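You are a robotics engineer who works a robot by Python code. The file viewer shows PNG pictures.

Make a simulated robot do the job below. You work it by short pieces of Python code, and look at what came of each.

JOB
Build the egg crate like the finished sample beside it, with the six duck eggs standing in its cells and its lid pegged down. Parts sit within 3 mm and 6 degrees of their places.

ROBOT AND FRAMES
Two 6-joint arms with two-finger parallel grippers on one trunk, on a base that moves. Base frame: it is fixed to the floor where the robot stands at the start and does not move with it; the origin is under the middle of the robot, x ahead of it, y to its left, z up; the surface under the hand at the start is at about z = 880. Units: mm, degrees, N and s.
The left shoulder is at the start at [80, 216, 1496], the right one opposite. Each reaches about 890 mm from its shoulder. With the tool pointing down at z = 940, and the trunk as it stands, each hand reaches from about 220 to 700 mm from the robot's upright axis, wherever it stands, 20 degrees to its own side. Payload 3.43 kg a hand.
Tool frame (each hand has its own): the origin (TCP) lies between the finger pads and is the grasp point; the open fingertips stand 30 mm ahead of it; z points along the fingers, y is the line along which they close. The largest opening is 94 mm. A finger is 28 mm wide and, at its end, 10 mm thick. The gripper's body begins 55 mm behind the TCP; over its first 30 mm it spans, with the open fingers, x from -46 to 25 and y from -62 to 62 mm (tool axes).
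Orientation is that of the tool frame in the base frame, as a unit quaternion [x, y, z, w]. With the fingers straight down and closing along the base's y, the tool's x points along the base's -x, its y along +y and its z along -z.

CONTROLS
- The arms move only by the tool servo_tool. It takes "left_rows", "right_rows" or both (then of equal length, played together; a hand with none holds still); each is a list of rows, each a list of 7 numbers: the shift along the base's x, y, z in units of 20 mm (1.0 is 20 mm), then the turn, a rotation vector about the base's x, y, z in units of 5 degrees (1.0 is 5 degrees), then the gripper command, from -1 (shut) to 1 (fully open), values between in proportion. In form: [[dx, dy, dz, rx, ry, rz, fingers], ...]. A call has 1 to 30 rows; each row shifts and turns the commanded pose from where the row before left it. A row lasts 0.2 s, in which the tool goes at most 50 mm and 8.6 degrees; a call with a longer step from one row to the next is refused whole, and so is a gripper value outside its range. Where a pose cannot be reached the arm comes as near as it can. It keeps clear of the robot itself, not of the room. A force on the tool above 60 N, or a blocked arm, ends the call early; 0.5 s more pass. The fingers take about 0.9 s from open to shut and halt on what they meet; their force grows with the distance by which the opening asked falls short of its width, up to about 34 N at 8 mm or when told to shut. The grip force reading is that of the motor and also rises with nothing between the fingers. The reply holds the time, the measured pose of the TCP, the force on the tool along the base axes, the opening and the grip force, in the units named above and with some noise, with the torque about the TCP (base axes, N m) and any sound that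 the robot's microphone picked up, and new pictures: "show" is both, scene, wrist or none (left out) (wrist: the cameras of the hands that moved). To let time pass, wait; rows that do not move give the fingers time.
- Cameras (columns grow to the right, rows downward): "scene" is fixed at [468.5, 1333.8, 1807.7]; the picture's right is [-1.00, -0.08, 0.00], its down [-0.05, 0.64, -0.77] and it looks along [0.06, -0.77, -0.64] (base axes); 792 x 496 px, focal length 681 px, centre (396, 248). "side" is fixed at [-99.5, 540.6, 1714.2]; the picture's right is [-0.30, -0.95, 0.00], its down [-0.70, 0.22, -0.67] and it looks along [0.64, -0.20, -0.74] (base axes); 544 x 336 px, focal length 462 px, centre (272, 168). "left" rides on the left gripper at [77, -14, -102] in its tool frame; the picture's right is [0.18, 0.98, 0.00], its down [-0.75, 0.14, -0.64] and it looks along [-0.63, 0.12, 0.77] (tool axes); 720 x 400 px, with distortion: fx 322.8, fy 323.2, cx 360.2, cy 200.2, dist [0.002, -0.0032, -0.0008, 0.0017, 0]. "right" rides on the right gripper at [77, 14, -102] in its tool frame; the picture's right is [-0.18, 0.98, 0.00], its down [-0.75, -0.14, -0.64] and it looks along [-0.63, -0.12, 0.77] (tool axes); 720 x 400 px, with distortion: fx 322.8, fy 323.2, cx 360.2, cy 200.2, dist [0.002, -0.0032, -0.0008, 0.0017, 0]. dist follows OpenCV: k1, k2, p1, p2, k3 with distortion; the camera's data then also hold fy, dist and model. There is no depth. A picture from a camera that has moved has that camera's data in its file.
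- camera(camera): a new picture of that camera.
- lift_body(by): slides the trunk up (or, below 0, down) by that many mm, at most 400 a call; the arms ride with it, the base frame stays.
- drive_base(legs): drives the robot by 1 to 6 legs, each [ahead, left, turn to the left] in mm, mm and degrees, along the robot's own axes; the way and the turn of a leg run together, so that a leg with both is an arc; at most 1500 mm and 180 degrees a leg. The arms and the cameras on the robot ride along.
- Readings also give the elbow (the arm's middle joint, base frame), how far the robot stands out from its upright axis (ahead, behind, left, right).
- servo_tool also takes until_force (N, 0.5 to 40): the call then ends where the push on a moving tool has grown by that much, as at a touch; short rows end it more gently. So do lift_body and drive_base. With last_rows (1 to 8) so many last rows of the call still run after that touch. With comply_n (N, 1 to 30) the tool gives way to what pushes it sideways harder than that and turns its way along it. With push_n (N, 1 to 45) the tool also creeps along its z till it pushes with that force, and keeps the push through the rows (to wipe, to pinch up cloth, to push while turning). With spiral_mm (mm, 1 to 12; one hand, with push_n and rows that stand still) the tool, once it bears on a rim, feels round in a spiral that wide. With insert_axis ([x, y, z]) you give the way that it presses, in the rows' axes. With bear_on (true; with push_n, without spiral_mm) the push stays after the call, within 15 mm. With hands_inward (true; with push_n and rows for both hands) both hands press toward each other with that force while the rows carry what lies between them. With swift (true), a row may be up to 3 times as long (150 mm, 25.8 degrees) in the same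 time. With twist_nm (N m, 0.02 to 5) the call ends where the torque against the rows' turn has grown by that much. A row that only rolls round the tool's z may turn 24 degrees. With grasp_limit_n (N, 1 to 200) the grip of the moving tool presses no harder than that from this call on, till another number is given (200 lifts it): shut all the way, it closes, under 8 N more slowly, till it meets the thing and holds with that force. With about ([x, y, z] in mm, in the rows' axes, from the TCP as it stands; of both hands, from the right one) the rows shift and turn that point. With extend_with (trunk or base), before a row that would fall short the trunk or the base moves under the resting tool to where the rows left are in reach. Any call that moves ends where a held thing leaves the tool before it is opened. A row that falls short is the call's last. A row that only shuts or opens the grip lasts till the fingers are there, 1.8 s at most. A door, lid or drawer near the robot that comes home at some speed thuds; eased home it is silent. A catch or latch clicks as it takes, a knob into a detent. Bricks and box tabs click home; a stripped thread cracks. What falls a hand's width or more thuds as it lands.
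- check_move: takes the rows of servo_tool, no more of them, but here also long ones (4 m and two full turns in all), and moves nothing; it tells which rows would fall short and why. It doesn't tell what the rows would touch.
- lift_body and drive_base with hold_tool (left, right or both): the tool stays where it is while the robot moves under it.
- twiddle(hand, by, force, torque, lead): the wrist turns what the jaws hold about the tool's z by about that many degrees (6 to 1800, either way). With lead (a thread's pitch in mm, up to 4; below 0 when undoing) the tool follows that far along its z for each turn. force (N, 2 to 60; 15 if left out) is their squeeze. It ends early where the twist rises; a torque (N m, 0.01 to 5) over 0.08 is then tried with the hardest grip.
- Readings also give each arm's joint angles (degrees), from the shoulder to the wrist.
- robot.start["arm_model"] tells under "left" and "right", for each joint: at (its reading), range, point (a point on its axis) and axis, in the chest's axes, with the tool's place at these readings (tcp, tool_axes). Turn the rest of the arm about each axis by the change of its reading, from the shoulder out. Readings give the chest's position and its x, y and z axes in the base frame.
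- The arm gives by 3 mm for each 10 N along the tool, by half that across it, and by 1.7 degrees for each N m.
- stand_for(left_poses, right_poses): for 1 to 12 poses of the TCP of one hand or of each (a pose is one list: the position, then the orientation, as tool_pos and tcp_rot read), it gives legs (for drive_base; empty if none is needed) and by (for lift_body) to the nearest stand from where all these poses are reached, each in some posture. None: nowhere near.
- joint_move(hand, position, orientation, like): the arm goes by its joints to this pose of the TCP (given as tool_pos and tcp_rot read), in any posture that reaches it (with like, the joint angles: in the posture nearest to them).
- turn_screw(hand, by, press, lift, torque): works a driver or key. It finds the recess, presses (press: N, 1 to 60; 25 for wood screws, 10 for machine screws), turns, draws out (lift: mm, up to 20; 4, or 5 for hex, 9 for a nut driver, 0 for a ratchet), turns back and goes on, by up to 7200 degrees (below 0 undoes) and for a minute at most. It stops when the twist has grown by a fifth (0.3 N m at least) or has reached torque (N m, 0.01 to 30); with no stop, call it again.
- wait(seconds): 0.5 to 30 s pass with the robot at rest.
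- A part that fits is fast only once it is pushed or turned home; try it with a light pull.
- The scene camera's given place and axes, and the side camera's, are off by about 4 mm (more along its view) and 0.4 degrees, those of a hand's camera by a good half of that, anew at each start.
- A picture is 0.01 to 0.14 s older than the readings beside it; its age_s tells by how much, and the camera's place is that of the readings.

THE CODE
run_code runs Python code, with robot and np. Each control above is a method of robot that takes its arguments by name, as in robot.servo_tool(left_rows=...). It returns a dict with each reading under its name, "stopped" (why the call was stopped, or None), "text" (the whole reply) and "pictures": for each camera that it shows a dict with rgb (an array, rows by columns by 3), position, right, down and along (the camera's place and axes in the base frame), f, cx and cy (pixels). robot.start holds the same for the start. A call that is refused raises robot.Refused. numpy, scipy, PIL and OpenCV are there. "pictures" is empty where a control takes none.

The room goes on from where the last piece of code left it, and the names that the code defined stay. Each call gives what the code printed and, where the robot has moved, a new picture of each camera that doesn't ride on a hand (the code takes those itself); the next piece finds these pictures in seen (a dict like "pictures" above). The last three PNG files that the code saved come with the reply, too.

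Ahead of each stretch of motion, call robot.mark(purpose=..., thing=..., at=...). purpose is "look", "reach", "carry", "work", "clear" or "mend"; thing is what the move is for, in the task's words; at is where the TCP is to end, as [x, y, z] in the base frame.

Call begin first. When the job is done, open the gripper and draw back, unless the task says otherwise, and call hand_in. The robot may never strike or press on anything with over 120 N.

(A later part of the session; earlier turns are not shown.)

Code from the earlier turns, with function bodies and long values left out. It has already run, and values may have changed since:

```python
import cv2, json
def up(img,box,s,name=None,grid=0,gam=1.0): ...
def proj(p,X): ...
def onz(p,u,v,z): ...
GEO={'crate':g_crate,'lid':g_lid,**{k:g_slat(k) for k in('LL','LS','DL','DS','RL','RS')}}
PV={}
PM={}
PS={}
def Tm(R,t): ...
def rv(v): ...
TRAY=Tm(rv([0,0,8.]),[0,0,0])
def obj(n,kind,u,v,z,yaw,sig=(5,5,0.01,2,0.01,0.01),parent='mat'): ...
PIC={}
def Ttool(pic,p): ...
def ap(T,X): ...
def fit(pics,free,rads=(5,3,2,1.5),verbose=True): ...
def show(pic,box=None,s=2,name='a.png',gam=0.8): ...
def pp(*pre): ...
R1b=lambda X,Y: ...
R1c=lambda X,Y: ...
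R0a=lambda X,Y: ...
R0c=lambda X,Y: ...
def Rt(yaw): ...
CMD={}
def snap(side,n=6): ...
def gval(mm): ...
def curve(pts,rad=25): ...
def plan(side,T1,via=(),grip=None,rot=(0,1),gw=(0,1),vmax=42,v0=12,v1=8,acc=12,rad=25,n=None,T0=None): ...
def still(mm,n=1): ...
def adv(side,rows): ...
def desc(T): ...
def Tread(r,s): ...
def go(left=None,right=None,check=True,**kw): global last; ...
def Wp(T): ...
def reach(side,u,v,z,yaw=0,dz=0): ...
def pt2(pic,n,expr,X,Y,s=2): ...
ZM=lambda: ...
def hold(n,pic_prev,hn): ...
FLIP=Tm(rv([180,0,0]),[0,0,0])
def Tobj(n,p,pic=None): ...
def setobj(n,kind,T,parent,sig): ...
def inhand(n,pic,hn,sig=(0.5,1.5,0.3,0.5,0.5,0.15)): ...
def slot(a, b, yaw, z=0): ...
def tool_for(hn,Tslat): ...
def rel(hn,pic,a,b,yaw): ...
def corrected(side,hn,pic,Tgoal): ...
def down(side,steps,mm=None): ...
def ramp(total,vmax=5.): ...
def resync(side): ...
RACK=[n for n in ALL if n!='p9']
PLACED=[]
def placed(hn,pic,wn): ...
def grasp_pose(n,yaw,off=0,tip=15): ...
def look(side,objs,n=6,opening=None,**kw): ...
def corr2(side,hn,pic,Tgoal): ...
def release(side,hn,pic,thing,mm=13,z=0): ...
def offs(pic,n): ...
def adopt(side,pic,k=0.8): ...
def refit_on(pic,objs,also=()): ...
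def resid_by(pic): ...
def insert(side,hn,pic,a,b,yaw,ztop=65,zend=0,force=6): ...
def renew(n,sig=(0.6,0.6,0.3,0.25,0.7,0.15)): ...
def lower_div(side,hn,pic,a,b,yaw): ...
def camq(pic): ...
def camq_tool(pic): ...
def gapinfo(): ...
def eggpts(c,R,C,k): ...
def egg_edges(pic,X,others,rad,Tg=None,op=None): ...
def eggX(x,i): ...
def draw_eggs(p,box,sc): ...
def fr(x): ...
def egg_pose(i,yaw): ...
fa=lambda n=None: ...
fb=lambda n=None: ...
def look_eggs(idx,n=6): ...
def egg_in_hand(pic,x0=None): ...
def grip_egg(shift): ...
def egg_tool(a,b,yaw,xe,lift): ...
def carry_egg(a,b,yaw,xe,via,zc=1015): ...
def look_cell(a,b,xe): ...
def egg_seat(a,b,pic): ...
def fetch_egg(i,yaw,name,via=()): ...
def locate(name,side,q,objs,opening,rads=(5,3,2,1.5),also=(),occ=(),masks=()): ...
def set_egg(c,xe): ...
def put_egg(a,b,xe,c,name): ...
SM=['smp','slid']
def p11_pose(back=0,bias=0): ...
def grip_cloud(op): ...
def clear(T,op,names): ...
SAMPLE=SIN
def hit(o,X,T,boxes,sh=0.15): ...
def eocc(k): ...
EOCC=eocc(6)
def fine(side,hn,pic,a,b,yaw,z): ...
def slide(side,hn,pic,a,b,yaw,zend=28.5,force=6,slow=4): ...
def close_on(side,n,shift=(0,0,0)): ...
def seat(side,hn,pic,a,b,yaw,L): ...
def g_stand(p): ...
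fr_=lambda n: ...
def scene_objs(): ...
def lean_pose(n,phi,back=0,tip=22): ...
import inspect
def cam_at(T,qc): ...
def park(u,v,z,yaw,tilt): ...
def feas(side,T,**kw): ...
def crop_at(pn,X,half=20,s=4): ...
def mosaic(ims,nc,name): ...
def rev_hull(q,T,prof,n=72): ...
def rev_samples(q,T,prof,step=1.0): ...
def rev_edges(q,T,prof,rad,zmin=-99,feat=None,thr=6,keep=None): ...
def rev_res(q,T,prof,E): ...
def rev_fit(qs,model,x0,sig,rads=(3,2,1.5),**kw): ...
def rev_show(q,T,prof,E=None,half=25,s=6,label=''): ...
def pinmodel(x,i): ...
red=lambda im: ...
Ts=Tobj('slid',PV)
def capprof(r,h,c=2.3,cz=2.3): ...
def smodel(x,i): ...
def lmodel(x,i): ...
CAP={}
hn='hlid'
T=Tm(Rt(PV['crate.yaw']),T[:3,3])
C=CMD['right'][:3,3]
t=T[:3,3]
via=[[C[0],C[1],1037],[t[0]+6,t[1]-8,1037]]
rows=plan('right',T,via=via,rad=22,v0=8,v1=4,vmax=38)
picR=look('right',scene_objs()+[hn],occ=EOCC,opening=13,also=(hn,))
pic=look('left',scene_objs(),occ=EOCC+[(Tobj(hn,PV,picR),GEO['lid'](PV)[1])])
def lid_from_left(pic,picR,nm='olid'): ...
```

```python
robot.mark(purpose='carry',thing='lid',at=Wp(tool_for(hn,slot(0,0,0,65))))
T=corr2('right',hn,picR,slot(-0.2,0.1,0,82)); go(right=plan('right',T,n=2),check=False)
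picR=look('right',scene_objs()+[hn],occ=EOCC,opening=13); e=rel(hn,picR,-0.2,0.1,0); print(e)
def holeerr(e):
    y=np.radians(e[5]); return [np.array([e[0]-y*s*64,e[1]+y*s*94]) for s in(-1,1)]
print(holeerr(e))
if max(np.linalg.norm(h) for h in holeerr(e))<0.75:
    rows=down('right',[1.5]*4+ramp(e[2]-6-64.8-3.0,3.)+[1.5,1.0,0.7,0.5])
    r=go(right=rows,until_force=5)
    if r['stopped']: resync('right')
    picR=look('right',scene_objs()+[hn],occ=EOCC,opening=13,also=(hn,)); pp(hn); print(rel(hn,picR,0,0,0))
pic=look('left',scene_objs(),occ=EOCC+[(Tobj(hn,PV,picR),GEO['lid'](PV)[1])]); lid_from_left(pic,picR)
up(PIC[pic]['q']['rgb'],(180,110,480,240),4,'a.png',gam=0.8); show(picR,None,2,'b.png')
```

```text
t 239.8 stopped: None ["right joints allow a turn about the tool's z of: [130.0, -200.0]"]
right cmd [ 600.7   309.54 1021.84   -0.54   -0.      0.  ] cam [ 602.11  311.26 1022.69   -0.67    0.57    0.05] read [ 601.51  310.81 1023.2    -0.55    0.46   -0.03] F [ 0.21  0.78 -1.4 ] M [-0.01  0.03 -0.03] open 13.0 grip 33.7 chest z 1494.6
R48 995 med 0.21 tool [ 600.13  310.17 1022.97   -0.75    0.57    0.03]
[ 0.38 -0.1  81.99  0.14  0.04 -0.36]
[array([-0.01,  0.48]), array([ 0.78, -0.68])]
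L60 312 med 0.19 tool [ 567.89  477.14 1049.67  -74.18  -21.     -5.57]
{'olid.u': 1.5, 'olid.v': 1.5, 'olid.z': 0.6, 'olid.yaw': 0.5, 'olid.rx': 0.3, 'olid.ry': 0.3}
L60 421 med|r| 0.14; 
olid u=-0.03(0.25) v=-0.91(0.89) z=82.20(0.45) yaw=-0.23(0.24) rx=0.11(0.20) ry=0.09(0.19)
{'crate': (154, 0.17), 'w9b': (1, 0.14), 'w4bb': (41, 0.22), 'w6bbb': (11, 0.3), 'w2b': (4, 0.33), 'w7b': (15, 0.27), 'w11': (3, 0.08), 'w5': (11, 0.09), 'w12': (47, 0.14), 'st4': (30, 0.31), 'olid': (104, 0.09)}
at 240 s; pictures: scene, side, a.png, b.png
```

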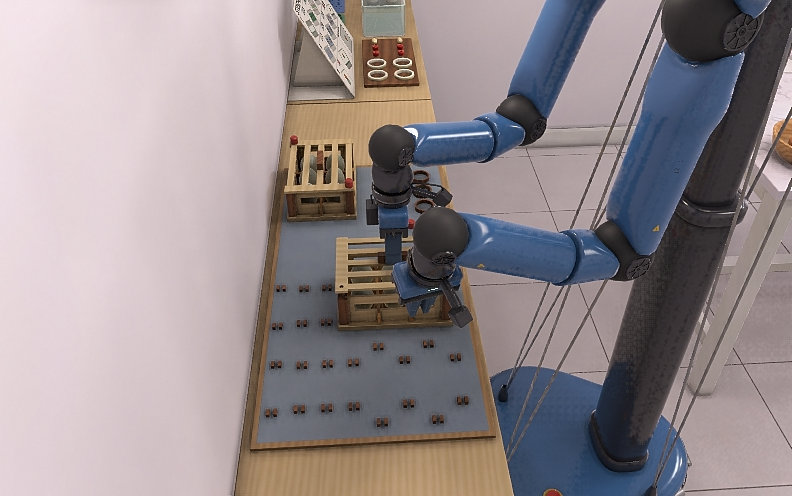

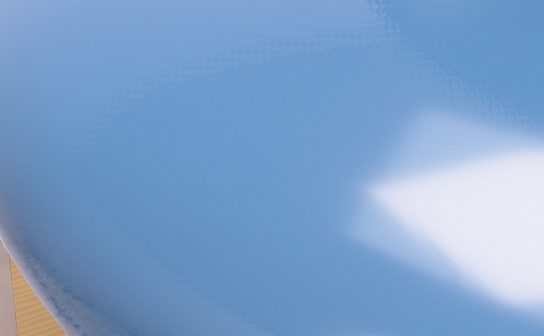

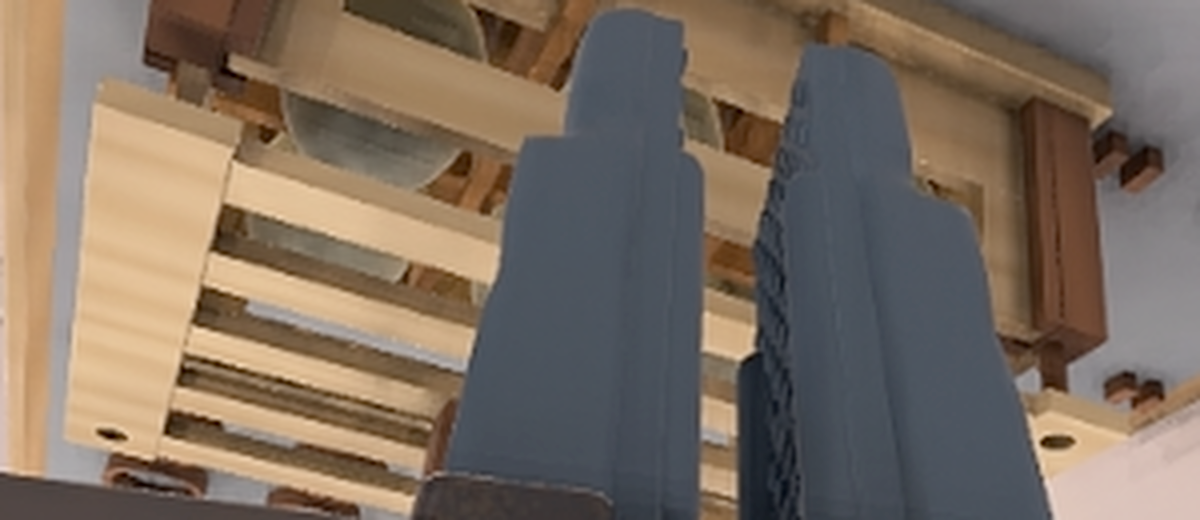

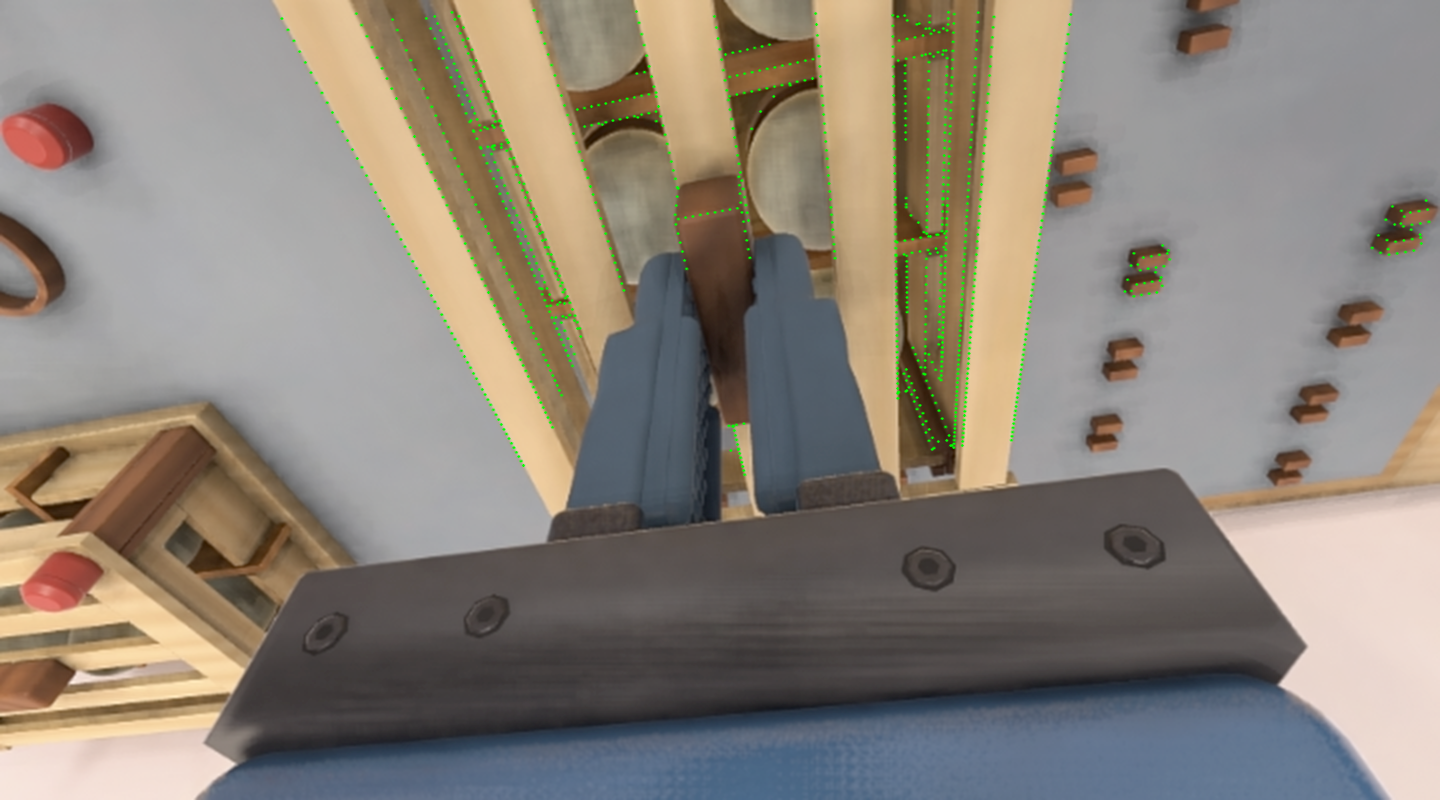

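```python
C=CMD['right']
T=Tm(rv([0,0,0.2])@C[:3,:3],C[:3,3]+[-0.35,0.3,-0.5])
rows=plan('right',T,n=1)+down('right',[1.0,1.2,1.5,1.5]+ramp(82-0.5-5.2-64.8-3.0,3.)+[1.5,1.0,0.7,0.5])
print(np.round(rows,3))
r=go(right=rows,until_force=5)
if r['stopped']: resync('right')
picR=look('right',scene_objs()+[hn],occ=EOCC,opening=13,also=(hn,)); pp(hn); print(rel(hn,picR,0,0,0))
pic=look('left',scene_objs(),occ=EOCC+[(Tobj(hn,PV,picR),GEO['lid'](PV)[1])]); lid_from_left(pic,picR)
up(PIC[pic]['q']['rgb'],(180,100,480,230),4,'a.png',gam=0.8); show(picR,None,2,'b.png')
```

```text
[[-0.02  0.01 -0.03  0.   -0.    0.04 -1.  ]
 [ 0.    0.   -0.05  0.    0.    0.   -1.  ]
 [ 0.    0.   -0.06  0.    0.    0.   -1.  ]
 [ 0.    0.   -0.07  0.    0.    0.   -1.  ]
 [ 0.    0.   -0.07  0.    0.    0.   -1.  ]
 [ 0.    0.   -0.14  0.    0.    0.   -1.  ]
 [ 0.    0.   -0.14  0.    0.    0.   -1.  ]
 [ 0.    0.   -0.14  0.    0.    0.   -1.  ]
 [ 0.    0.   -0.07  0.    0.    0.   -1.  ]
 [ 0.    0.   -0.05  0.    0.    0.   -1.  ]
 [ 0.    0.   -0.04  0.    0.    0.   -1.  ]
 [ 0.    0.   -0.03  0.    0.    0.   -1.  ]]
t 242.6 stopped: None ["right joints allow a turn about the tool's z of: [130.0, -200.0]"]
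right cmd [ 600.35  309.84 1003.94   -0.34   -0.      0.  ] cam [ 600.13  312.23 1006.12   -0.3     0.34    0.15] read [ 600.16  309.79 1005.1    -0.09    0.34   -0.02] F [ 1.47 -0.31  0.5 ] M [-0.05 -0.04 -0.06] open 13.0 grip 34.1 chest z 1494.6
R49 973 med 0.19 tool [ 599.68  310.25 1005.43   -0.27    0.37    0.06]
hlid u=-0.23(0.24) v=0.34(0.03) z=-40.37(0.07) yaw=180.03(0.04) rx=-0.31(0.10) ry=-0.04(0.10)
[-0.3  -0.05 64.42  0.06  0.03  0.12]
L61 252 med 0.17 tool [ 567.81  477.19 1049.78  -74.16  -20.96   -5.58]
{'olid.u': 1.5, 'olid.v': 1.5, 'olid.z': 0.6, 'olid.yaw': 0.5, 'olid.rx': 0.3, 'olid.ry': 0.3}
L61 423 med|r| 0.13; 
olid u=-0.28(0.23) v=-0.89(0.81) z=64.64(0.45) yaw=0.26(0.19) rx=0.07(0.17) ry=0.09(0.18)
{'crate': (139, 0.12), 'w4bb': (43, 0.16), 'w2b': (3, 0.5), 'w7b': (15, 0.31), 'w5': (2, 0.25), 'w12': (21, 0.24), 'st4': (30, 0.27), 'olid': (170, 0.09)}
at 243 s; pictures: scene, side, a.png, b.png
```

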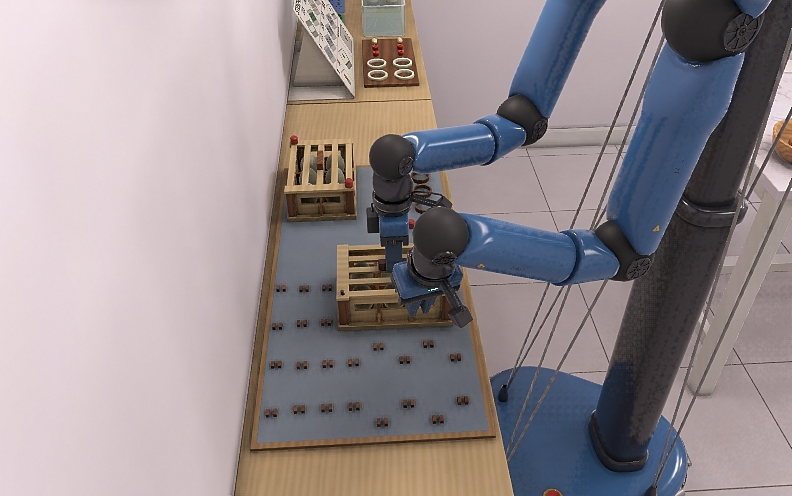

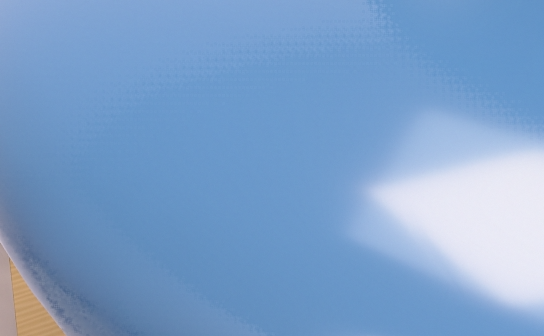

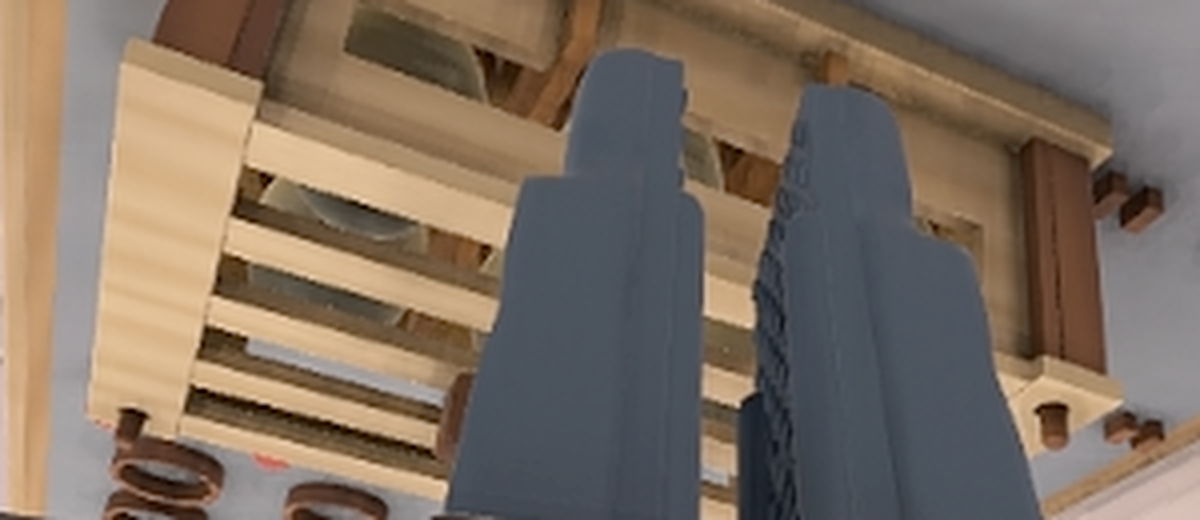

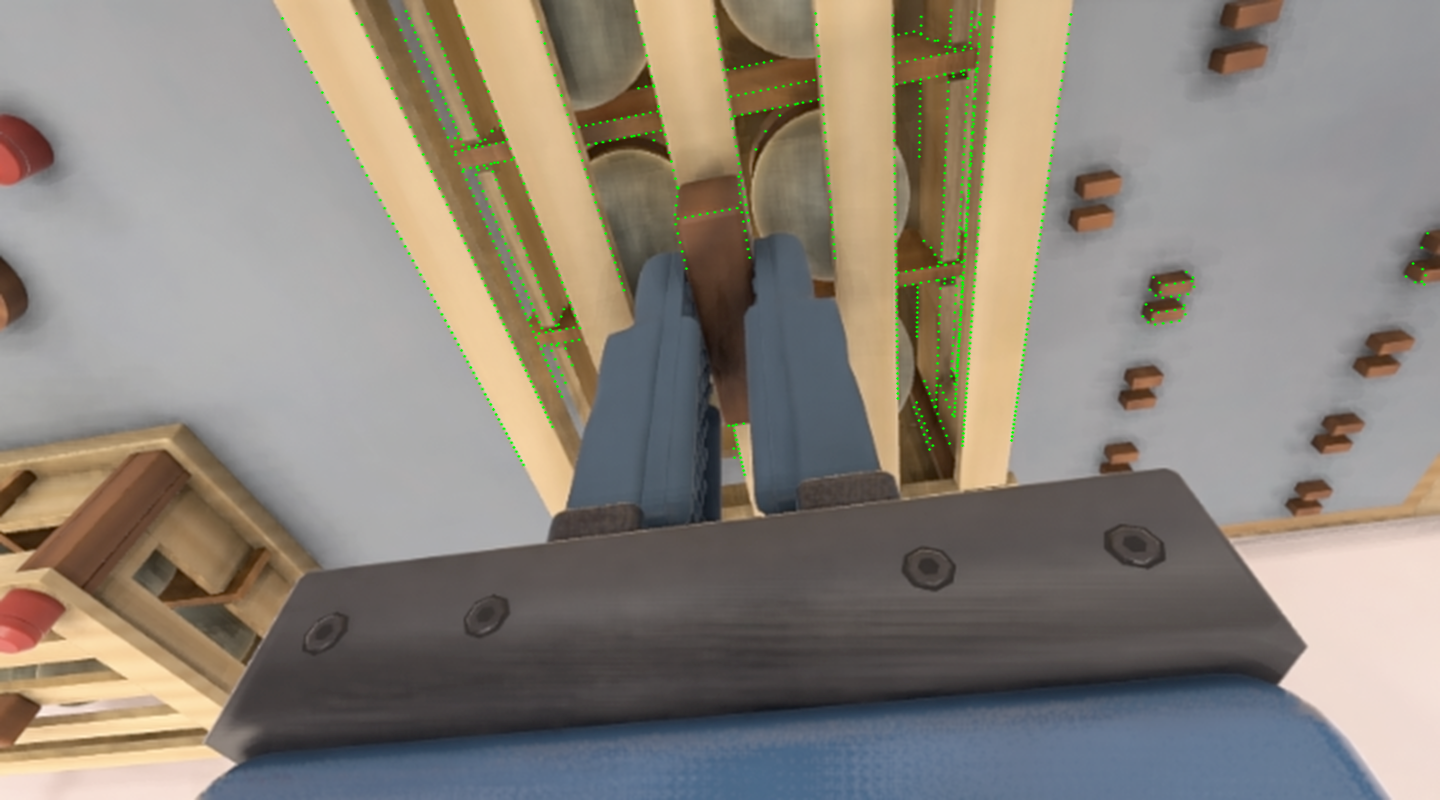

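```python
placed(hn,picR,'wlid'); print(PLACED)
PV['wlid.z']=PM['wlid.z']=PV['H']; PV['wlid.rx']=PM['wlid.rx']=0; PV['wlid.ry']=PM['wlid.ry']=0; pp('wlid')
robot.mark(purpose='clear',thing='lid',at=Wp(CMD['right']))
r=go(right=still(32),check=False)
q=camq('R47')
for px in[(33,132),(27,64),(10,105),(10,150)]: print(px,onz(q,px[0],px[1],897))
q=camq('R0'); im=q['rgb'].copy()
for k in CAP:
    for d in([14,27],[-14,27],[14,-27],[-14,-27]):
        x,y=proj(q,[[CAP[k][0]+d[0],CAP[k][1]+d[1],893]])[0]; cv2.circle(im,(int(x),int(y)),2,(0,255,0),-1)
up(im,(0,0,720,260),2,'a.png')
q=camq('R2'); im=q['rgb'].copy()
for k in CAP:
    for d in([14,27],[-14,27],[14,-27],[-14,-27]):
        x,y=proj(q,[[CAP[k][0]+d[0],CAP[k][1]+d[1],893]])[0]; cv2.circle(im,(int(x),int(y)),2,(0,255,0),-1)
up(im,(0,0,720,260),2,'b.png'); None
```

```text
['w9b', 'w4bb', 'w3bb', 'w10bb', 'w6bbb', 'w2b', 'w7b', 'w11', 'w5', 'w12', 'w1', 'wlid']
wlid u=-0.30(0.00) v=-0.05(0.00) z=64.84(0.00) yaw=0.12(0.00) rx=0.00(0.00) ry=0.00(0.00)
t 243.3 stopped: None ["right joints allow a turn about the tool's z of: [130.0, -200.0]"]
right cmd [ 600.35  309.84 1003.94   -0.34   -0.      0.  ] cam [ 597.84  311.74 1004.41   -0.21    0.33    0.15] read [ 599.38  310.71 1005.     -0.09    0.35    0.09] F [-0.98  0.24  0.9 ] M [0.02 0.01 0.03] open 31.8 grip 0.1 chest z 1495.1
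(33, 132) [592.56  46.23 897.  ]
(27, 64) [547.21  84.6  897.  ]
(10, 105) [570.04  47.48 897.  ]
(10, 150) [602.96  13.98 897.  ]
at 243 s; pictures: scene, side, a.png, b.png
```

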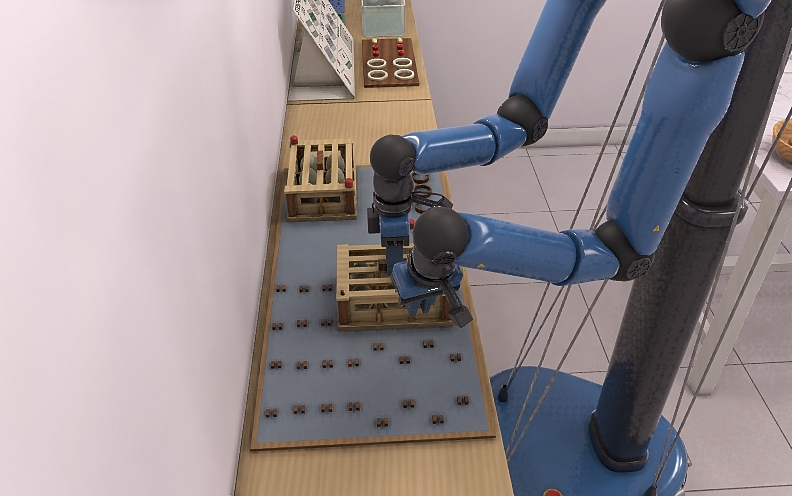

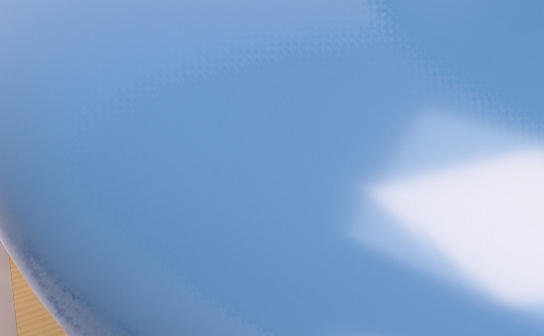

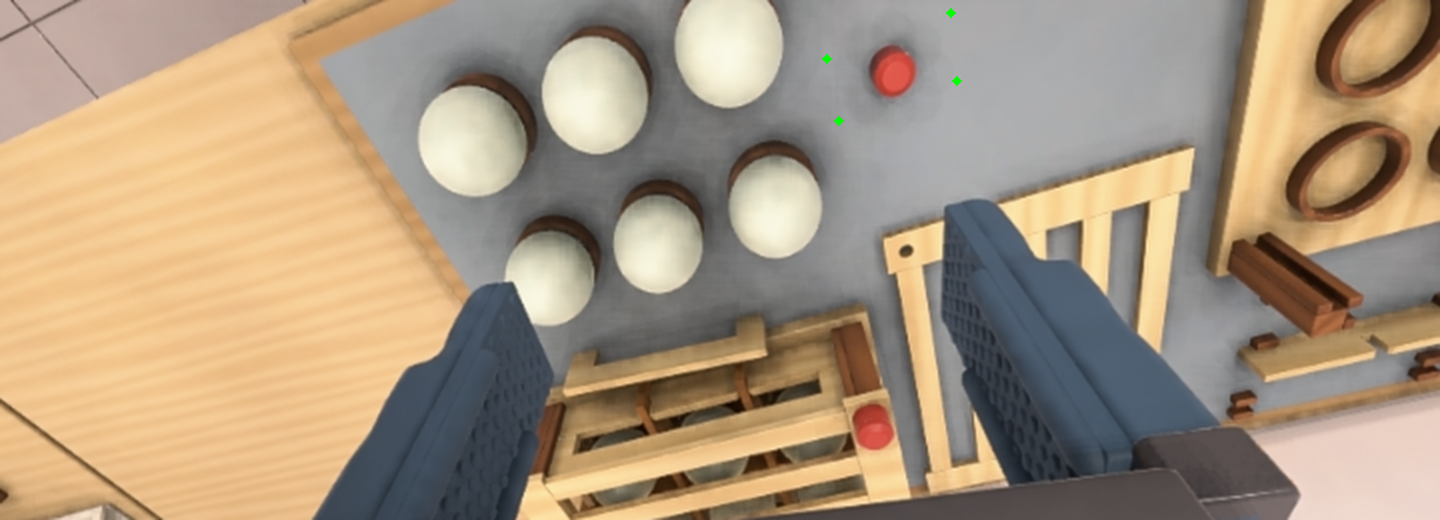

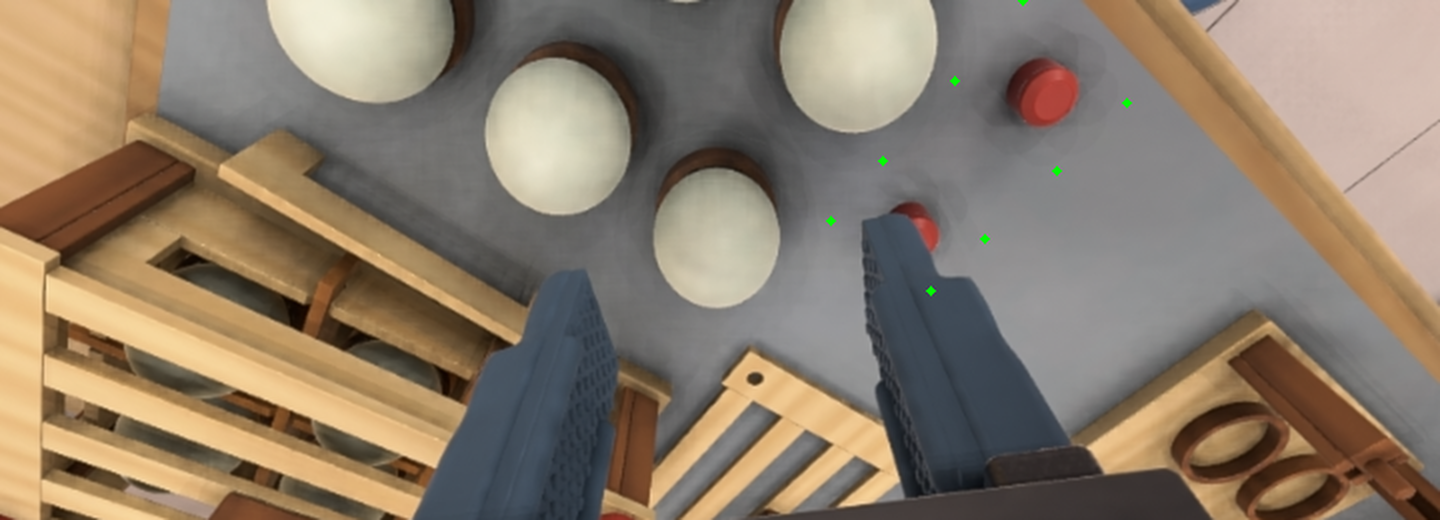

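```python
RC,HC=8.72,16.6
CP=capprof(RC,HC,2.37,2.86); CPm=[(RC,1.2)]+CP[1:]
def mmodel(x,i): return Tm(np.eye(3),[x[0],x[1],PV['zmat']]),CPm
x,_=rev_fit([camq(p) for p in['R47','R48']],mmodel,CAP['c1'][:2],[2,2],rads=(5,3,2),feat=red,thr=4)
c1=(x+CAP['c1'][:2])/2; print(c1)
TG=Tm(Rt(20),[c1[0],c1[1],PV['zmat']+4.8+30]); C=CMD['right'][:3,3]
rows=plan('right',TG,via=[[C[0],C[1],1034],[565,170,1020],[c1[0],c1[1],975]],rot=(0.15,0.75),rad=18,v0=10,v1=4)
print(len(rows),robot.check_move(right_rows=rows)['text'])
P=np.cumsum(np.array(rows)[:,:3]*20@TRAY[:3,:3],0)+C; print(np.round(P))
```

```text
x [547.55  83.84] sd [0.03 0.06] [(117, 0.3), (103, 0.29)]
[548.54  84.25]
11 every row is in reach
[[ 600.  310. 1014.]
 [ 598.  301. 1032.]
 [ 590.  270. 1030.]
 [ 581.  233. 1026.]
 [ 571.  194. 1022.]
 [ 563.  157. 1013.]
 [ 556.  123.  995.]
 [ 550.   91.  976.]
 [ 549.   84.  949.]
 [ 549.   84.  931.]
 [ 549.   84.  923.]]
at 243 s; pictures: scene, side
```

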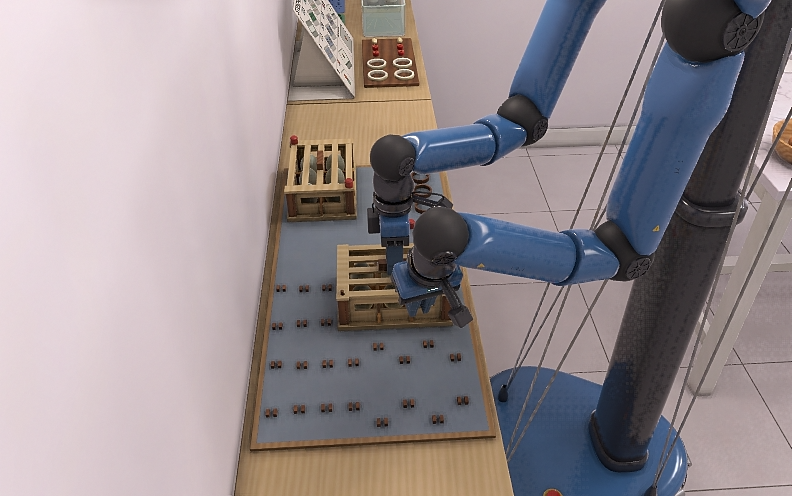

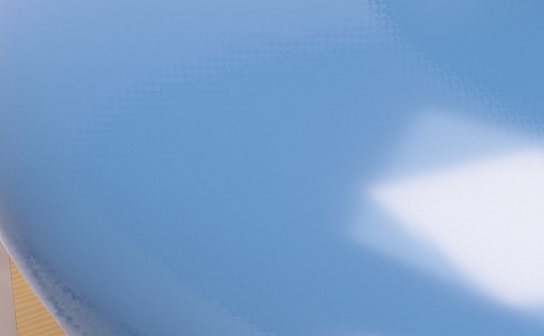

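```python
rows=plan('right',TG,via=[[C[0],C[1],1042],[565,170,1020],[c1[0],c1[1],975]],rot=(0.2,0.75),rad=12,v0=10,v1=4)
t=robot.check_move(right_rows=rows)['text']; print(t)
print(np.round(np.cumsum(np.array(rows)[:,:3]*20@TRAY[:3,:3],0)+C))
assert 'short' not in t
robot.mark(purpose='reach',thing='first cap',at=Wp(TG))
r=go(right=rows,check=False)
picR=look('right',scene_objs()+SM,occ=EOCC); resid_by(picR)
show(picR,None,2,'b.png')
```

```text
every row is in reach
[[ 600.  310. 1015.]
 [ 600.  308. 1037.]
 [ 592.  277. 1037.]
 [ 582.  239. 1031.]
 [ 572.  200. 1025.]
 [ 563.  161. 1015.]
 [ 556.  126.  997.]
 [ 550.   91.  978.]
 [ 549.   84.  950.]
 [ 549.   84.  931.]
 [ 549.   84.  923.]]
t 246.0 stopped: None ["right joints allow a turn about the tool's z of: [180.0, -160.0]"]
right cmd [548.54  84.25 923.47  20.     0.    -0.  ] cam [546.85  85.43 924.09  20.19   0.47   0.24] read [546.65  85.75 924.4   20.24   0.44   0.16] F [ 0.91 -0.03  0.6 ] M [-0.01 -0.02 -0.04] open 31.8 grip 0.1 chest z 1495.1
R50 266 med 0.32 tool [547.44  84.8  924.81  20.13   0.43   0.26]
{'crate': (27, 0.23), 'w9b': (40, 0.59), 'w7b': (42, 0.27), 'w5': (3, 0.54), 'smp': (33, 0.26), 'sa': (62, 0.41), 'sb': (17, 0.2), 'sd': (42, 0.23)}
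at 246 s; pictures: scene, side, b.png
```

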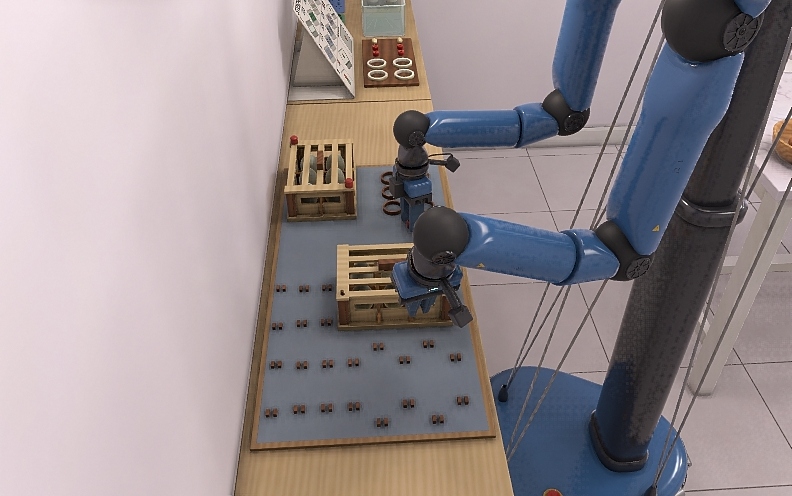

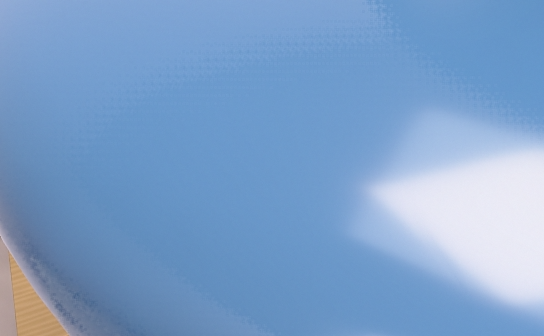

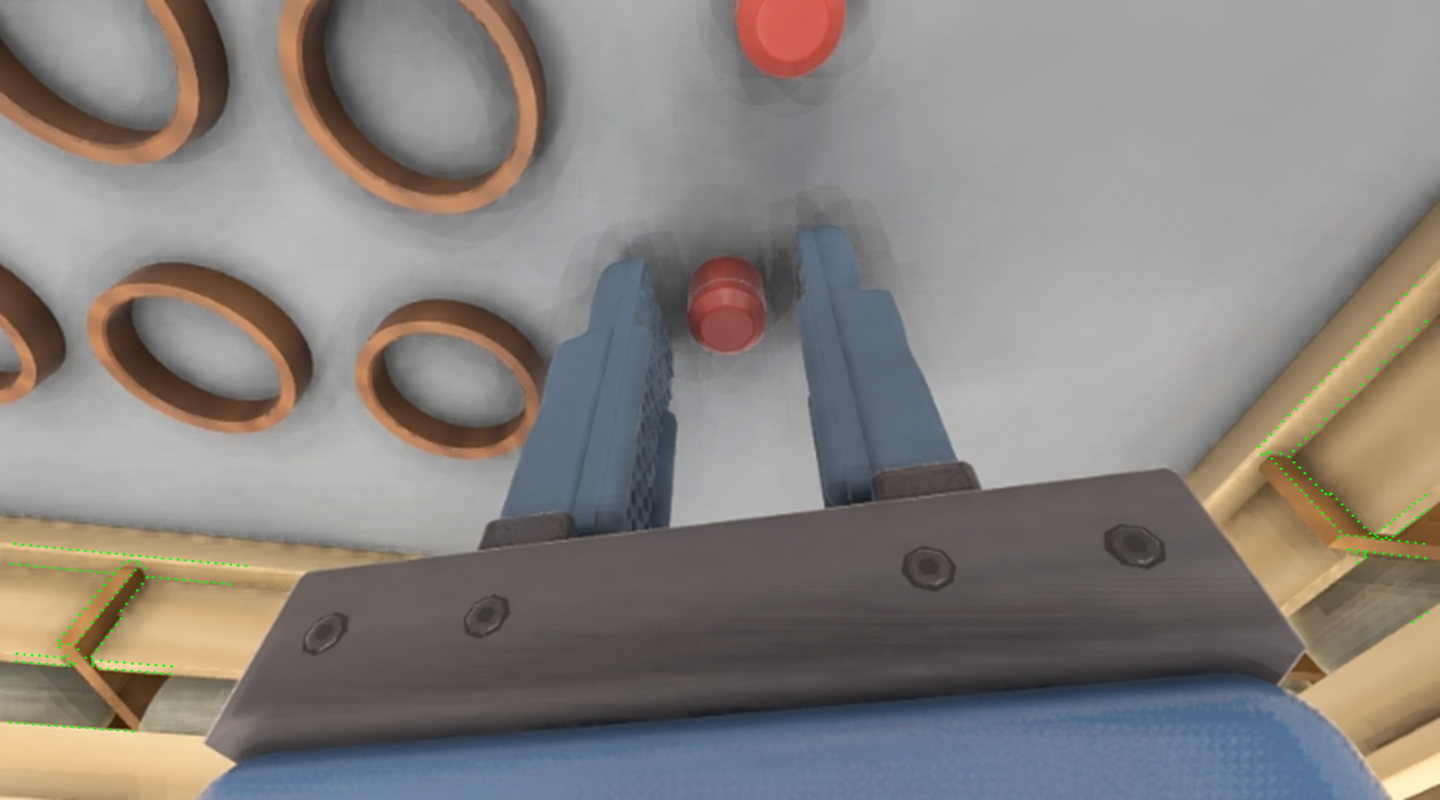

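```python
q=camq(picR)
x1,_=rev_fit([q],mmodel,c1,[2,2],rads=(6,4,3,2),feat=red,thr=4)
x2,_=rev_fit([q],mmodel,CAP['c2'][:2],[2,2],rads=(8,5,3,2),feat=red,thr=4)
Tt=Ttool(picR,PV); Tcap=mmodel(x1,0)[0]
print(np.linalg.inv(Tt@FLIP)@Tcap)
def m2(x,i): return Tm(np.eye(3),[x[0],x[1],PV['zmat']]),[(x[2],1.2),(x[2],x[3]-2.86),(x[2]-2.37,x[3])]
x,_=rev_fit([q],m2,[*x1,RC,HC],[2,2,0.3,1],rads=(3,2),feat=red,thr=4)
mosaic([rev_show(q,*mmodel(x1,0),half=32,s=10),rev_show(q,*m2(x,0),half=32,s=10)],2,'a.png')
```

```text
x [548.47  83.73] sd [0.05 0.04] [(132, 0.43)]
x [489.    84.14] sd [0.03 0.03] [(100, 0.27)]
[[ -0.94  -0.34   0.    -0.66]
 [  0.34  -0.94  -0.01   1.67]
 [  0.    -0.01   1.   -36.12]
 [  0.     0.     0.     1.  ]]
x [548.11  83.65   8.63  17.79] sd [0.08 0.04 0.05 0.21] [(135, 0.14)]
at 246 s; pictures: a.png
```

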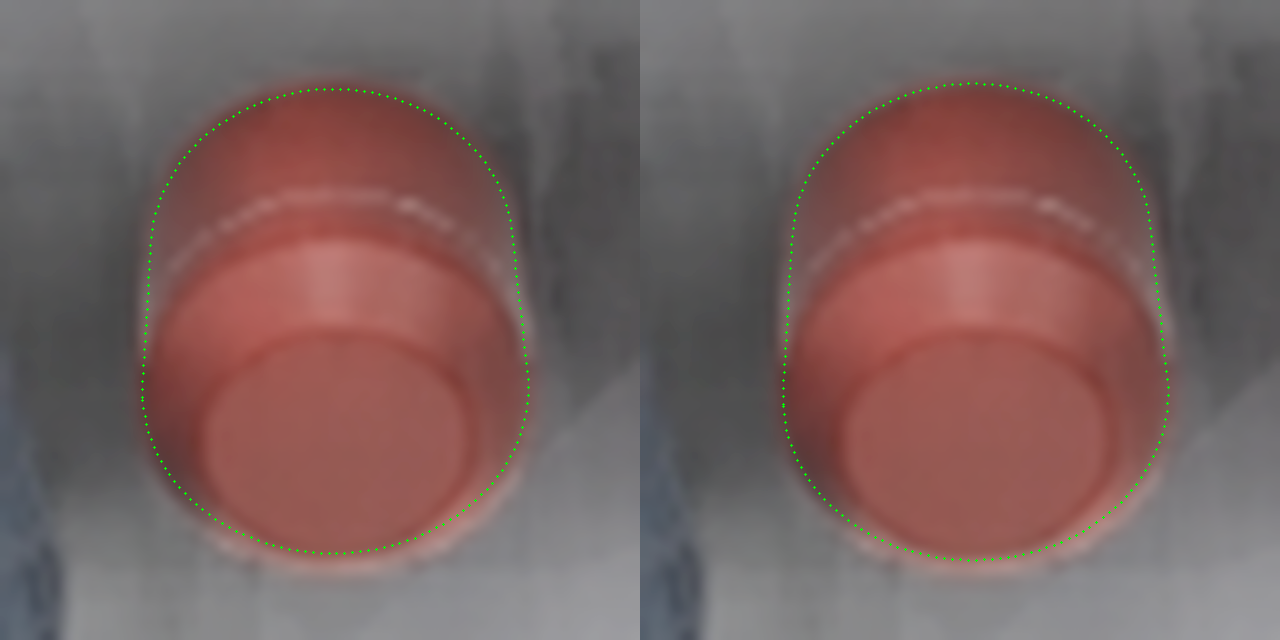

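```python
def m3(x,i):
    r,h,c,cz=x[0:4]; pr=[(r,0),(r,h-cz),(r-c,h)]
    if i==0: return Tm(np.eye(3),[x[4],x[5],PV['zmat']+x[6]]),[(r,max(0,1.2-x[6]))]+pr[1:]
    return Ts@Tm(np.eye(3),[x[7],x[8],PV['lt']]),pr
qs=[camq(p) for p in[picR,'R42','R43','R47','R48','R1']]
xx,Es=rev_fit(qs,m3,[8.9,17,2.5,2.8,*x1,0.6,93.74,64.27],[0.4,1,0.5,0.5,1,1,1,1,1],rads=(2,1.5,1.2),thr=12)
mosaic([rev_show(q,*m3(xx,i),half=46,s=5) for i,q in enumerate(qs)],3,'a.png')
```

```text
x [  8.79  16.1    1.58   1.65 548.16  83.6    0.05  93.81  64.24] sd [0.02 0.16 0.18 0.17 0.05 0.03 0.11 0.03 0.01] [(138, 0.14), (209, 0.18), (206, 0.18), (44, 0.41), (32, 0.53), (81, 0.2)]
at 246 s; pictures: a.png
```

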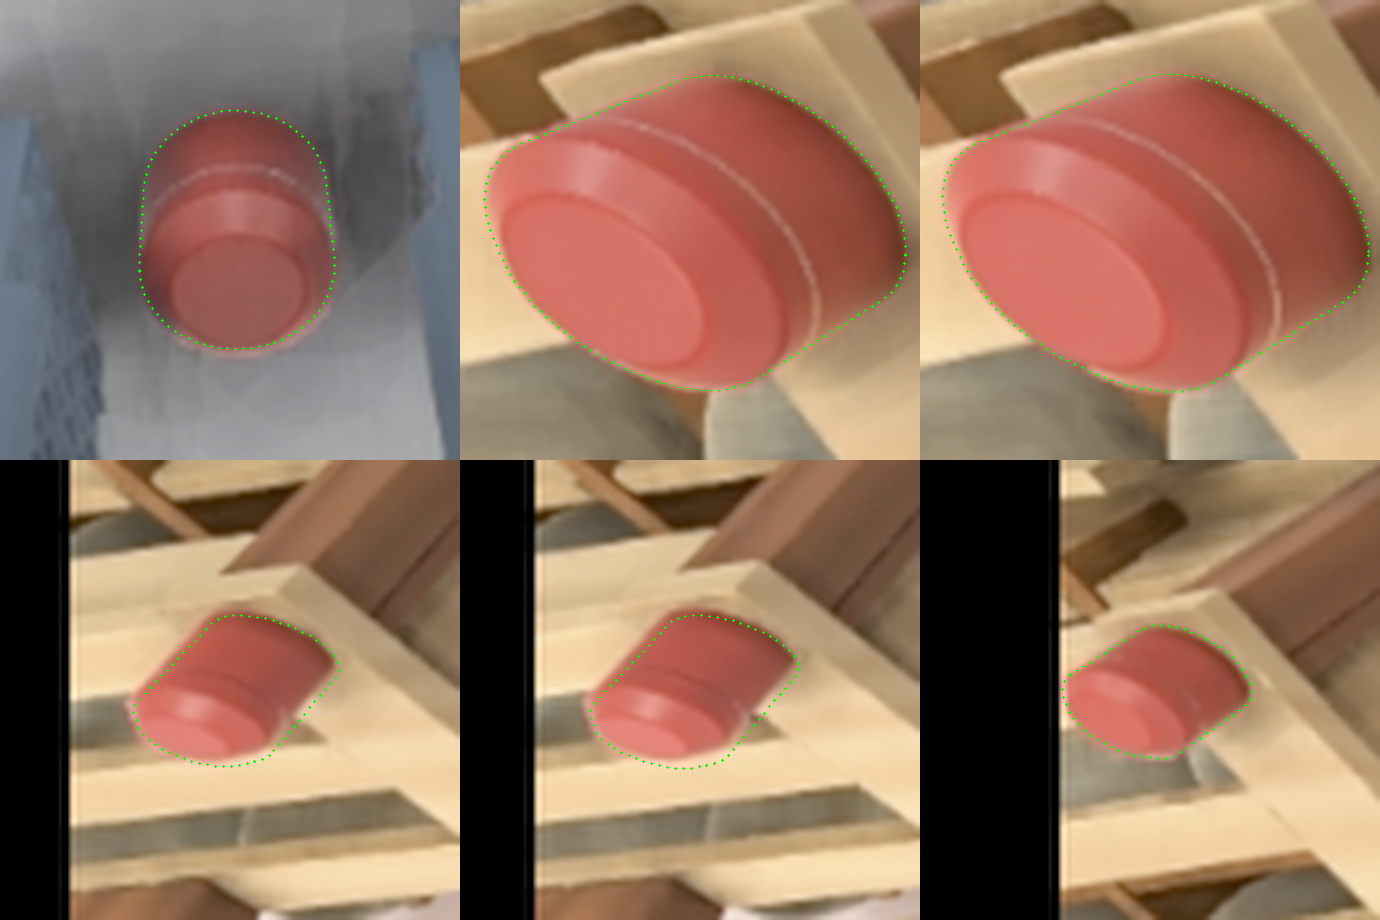

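```python
RC,HC=8.85,16.9; CP=[(RC,0),(RC,14.45),(6.3,HC)]; CPm=[(RC,1.2)]+CP[1:]
def cap_on_mat(pic,guess):
    x,_=rev_fit([camq(pic)],mmodel,guess,[2,2],rads=(6,4,2),feat=red,thr=4)
    x,_=rev_fit([camq(pic)],mmodel,x,[1,1],rads=(1.5,1.2),thr=12); return x
x1=cap_on_mat(picR,x1); Tt=Ttool(picR,PV)
mid=ap(Tt,np.array([[0,0,25.]]))[0]; d=np.r_[x1-mid[:2],PV['zmat']+4.7+30-Tt[2,3]]; print(d)
T=Tm(CMD['right'][:3,:3],CMD['right'][:3,3]+d)
robot.mark(purpose='reach',thing='first cap',at=Wp(T))
r=go(right=plan('right',T,n=1)+still(0),check=False)
picR=look('right',scene_objs()+SM,occ=EOCC,opening=17.5); resid_by(picR)
Tt=Ttool(picR,PV); print(np.linalg.inv(Tt@FLIP)@mmodel(x1,0)[0])
q=camq(picR); mosaic([rev_show(q,*mmodel(x1,0),half=40,s=10)],1,'a.png')
```

```text
x [548.3   83.69] sd [0.04 0.03] [(134, 0.17)]
x [548.19  83.61] sd [0.04 0.03] [(137, 0.16)]
[ 0.86 -1.38 -1.43]
t 246.8 stopped: None ["right joints allow a turn about the tool's z of: [180.0, -160.0]"]
right cmd [549.4   82.88 922.04  20.     0.    -0.  ] cam [548.95  83.3  923.74  20.13   0.38   0.11] read [549.01  83.81 924.    20.24   0.44   0.16] F [ 0.51  0.03 -0.5 ] M [0.02 0.02 0.  ] open 16.2 grip 33.9 chest z 1495.1
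R51 260 med 0.34 tool [548.31  84.03 923.62  20.09   0.44   0.16]
{'crate': (26, 0.17), 'w9b': (38, 0.59), 'w7b': (43, 0.34), 'w5': (2, 0.47), 'smp': (33, 0.33), 'sa': (59, 0.42), 'sb': (18, 0.18), 'sd': (41, 0.27)}
[[ -0.94  -0.34   0.     0.26]
 [  0.34  -0.94  -0.01   0.64]
 [  0.    -0.01   1.   -34.94]
 [  0.     0.     0.     1.  ]]
at 247 s; pictures: scene, side, a.png
```

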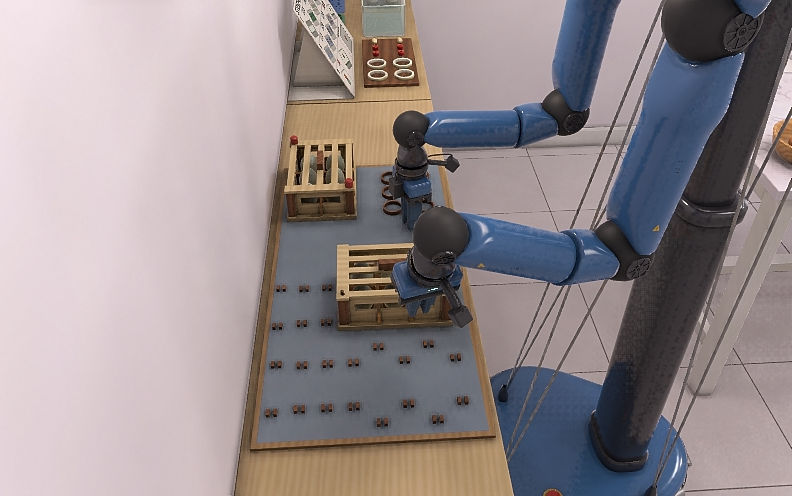

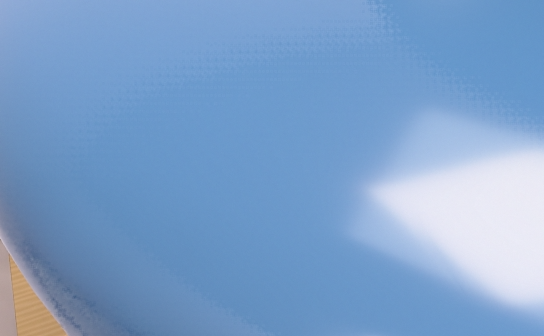

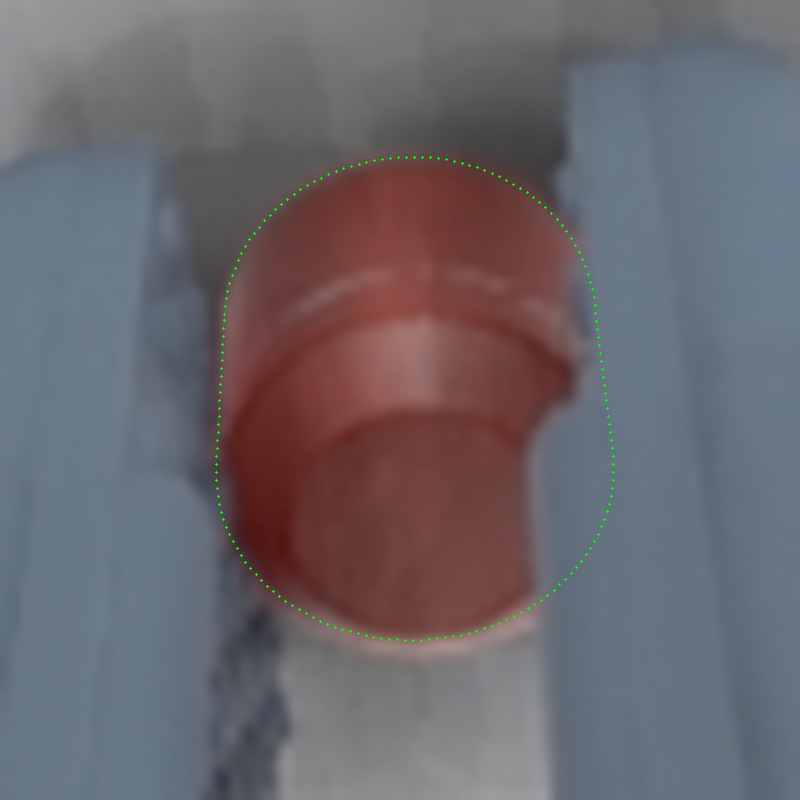

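```python
CIN=np.array([0.26,0.45,-34.95])   # cap's bottom centre in the flipped tool frame
Tc=Tobj('crate',PV)
def pinxy(sg): return ap(Tc,np.array([[93.8,64.0,PV['H']] if sg>0 else [-94.2,-63.85,PV['H']]]))[0]
ZL=Tc[2,3]+PV['H']+PV['lt']; ZP=Tc[2,3]+PV['H']+15.4; print(ZL,ZP,pinxy(1),pinxy(-1))
def capT(pic): return Ttool(pic,PV)@FLIP@Tm(np.eye(3),CIN)
R=CMD['right'][:3,:3]; off=(Ttool(picR,PV)@FLIP)[:3,:3]@CIN
t=np.r_[pinxy(1)[:2],ZP+4.5]-off; T=Tm(R,t); C=CMD['right'][:3,3]
rows=plan('right',T,via=[[C[0],C[1],975],[600,175,1032],[t[0]-2,t[1]-4,1040]],rad=25,v0=10,v1=4)
tx=robot.check_move(right_rows=rows)['text']; print(tx)
print(np.round(np.cumsum(np.array(rows)[:,:3]*20@TRAY[:3,:3],0)+C))
assert 'short' not in tx
robot.mark(purpose='carry',thing='first cap',at=Wp(T))
r=go(right=rows,check=False)
picR=look('right',scene_objs(),occ=EOCC,opening=17.5); resid_by(picR)
pic=look('left',scene_objs(),occ=EOCC); resid_by(pic)
print('cap - pin',capT(picR)[:3,3]-np.r_[pinxy(1)[:2],ZP])
show(picR,None,2,'b.png')
def pinT(sg): return Tm(np.eye(3),pinxy(sg))
PP=[(2.92,PV['lt']),(2.92,14.4),(1.92,15.4)]
mosaic([rev_show(camq(p),T_,pr,half=h,s=s) for p,h,s in((picR,48,5),(pic,24,10)) for T_,pr in((capT(picR),CP),(pinT(1),PP))],2,'a.png')
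```

```text
971.8704705066701 980.8682007058355 [694.36 373.63 965.47] [505.57 246.96 965.47]
every row is in reach
[[ 549.   83.  933.]
 [ 549.   83.  954.]
 [ 556.   95.  982.]
 [ 573.  126. 1001.]
 [ 590.  156. 1020.]
 [ 607.  190. 1032.]
 [ 624.  226. 1034.]
 [ 641.  262. 1036.]
 [ 658.  298. 1037.]
 [ 675.  333. 1038.]
 [ 687.  359. 1038.]
 [ 693.  372. 1027.]
 [ 695.  374. 1020.]]
t 249.8 stopped: None ["right joints allow a turn about the tool's z of: [150.0, -180.0]"]
right cmd [ 694.55  373.87 1020.32   20.      0.     -0.  ] cam [ 693.03  375.75 1020.24   20.11    0.37    0.19] read [ 692.21  374.91 1020.5    20.24    0.44    0.16] F [0.01 0.1  0.6 ] M [0.01 0.01 0.  ] open 16.2 grip 34.3 chest z 1495.1
R52 556 med 0.19 tool [ 692.52  374.94 1020.98   20.06    0.42    0.26]
{'crate': (4, 0.66), 'w9b': (7, 0.41), 'w10bb': (21, 0.74), 'w6bbb': (20, 0.32), 'w5': (24, 0.52), 'w1': (1, 0.6), 'wlid': (419, 0.16), 'st2': (30, 0.24), 'st4': (30, 0.19)}
L62 425 med 0.13 tool [ 567.85  476.94 1049.59  -74.15  -20.95   -5.62]
{'crate': (138, 0.13), 'w4bb': (43, 0.15), 'w2b': (3, 0.39), 'w7b': (15, 0.37), 'w5': (2, 0.05), 'w12': (22, 0.2), 'wlid': (172, 0.1), 'st4': (30, 0.22)}
cap - pin [-2.09  1.05  5.16]
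at 250 s; pictures: scene, side, b.png, a.png
```

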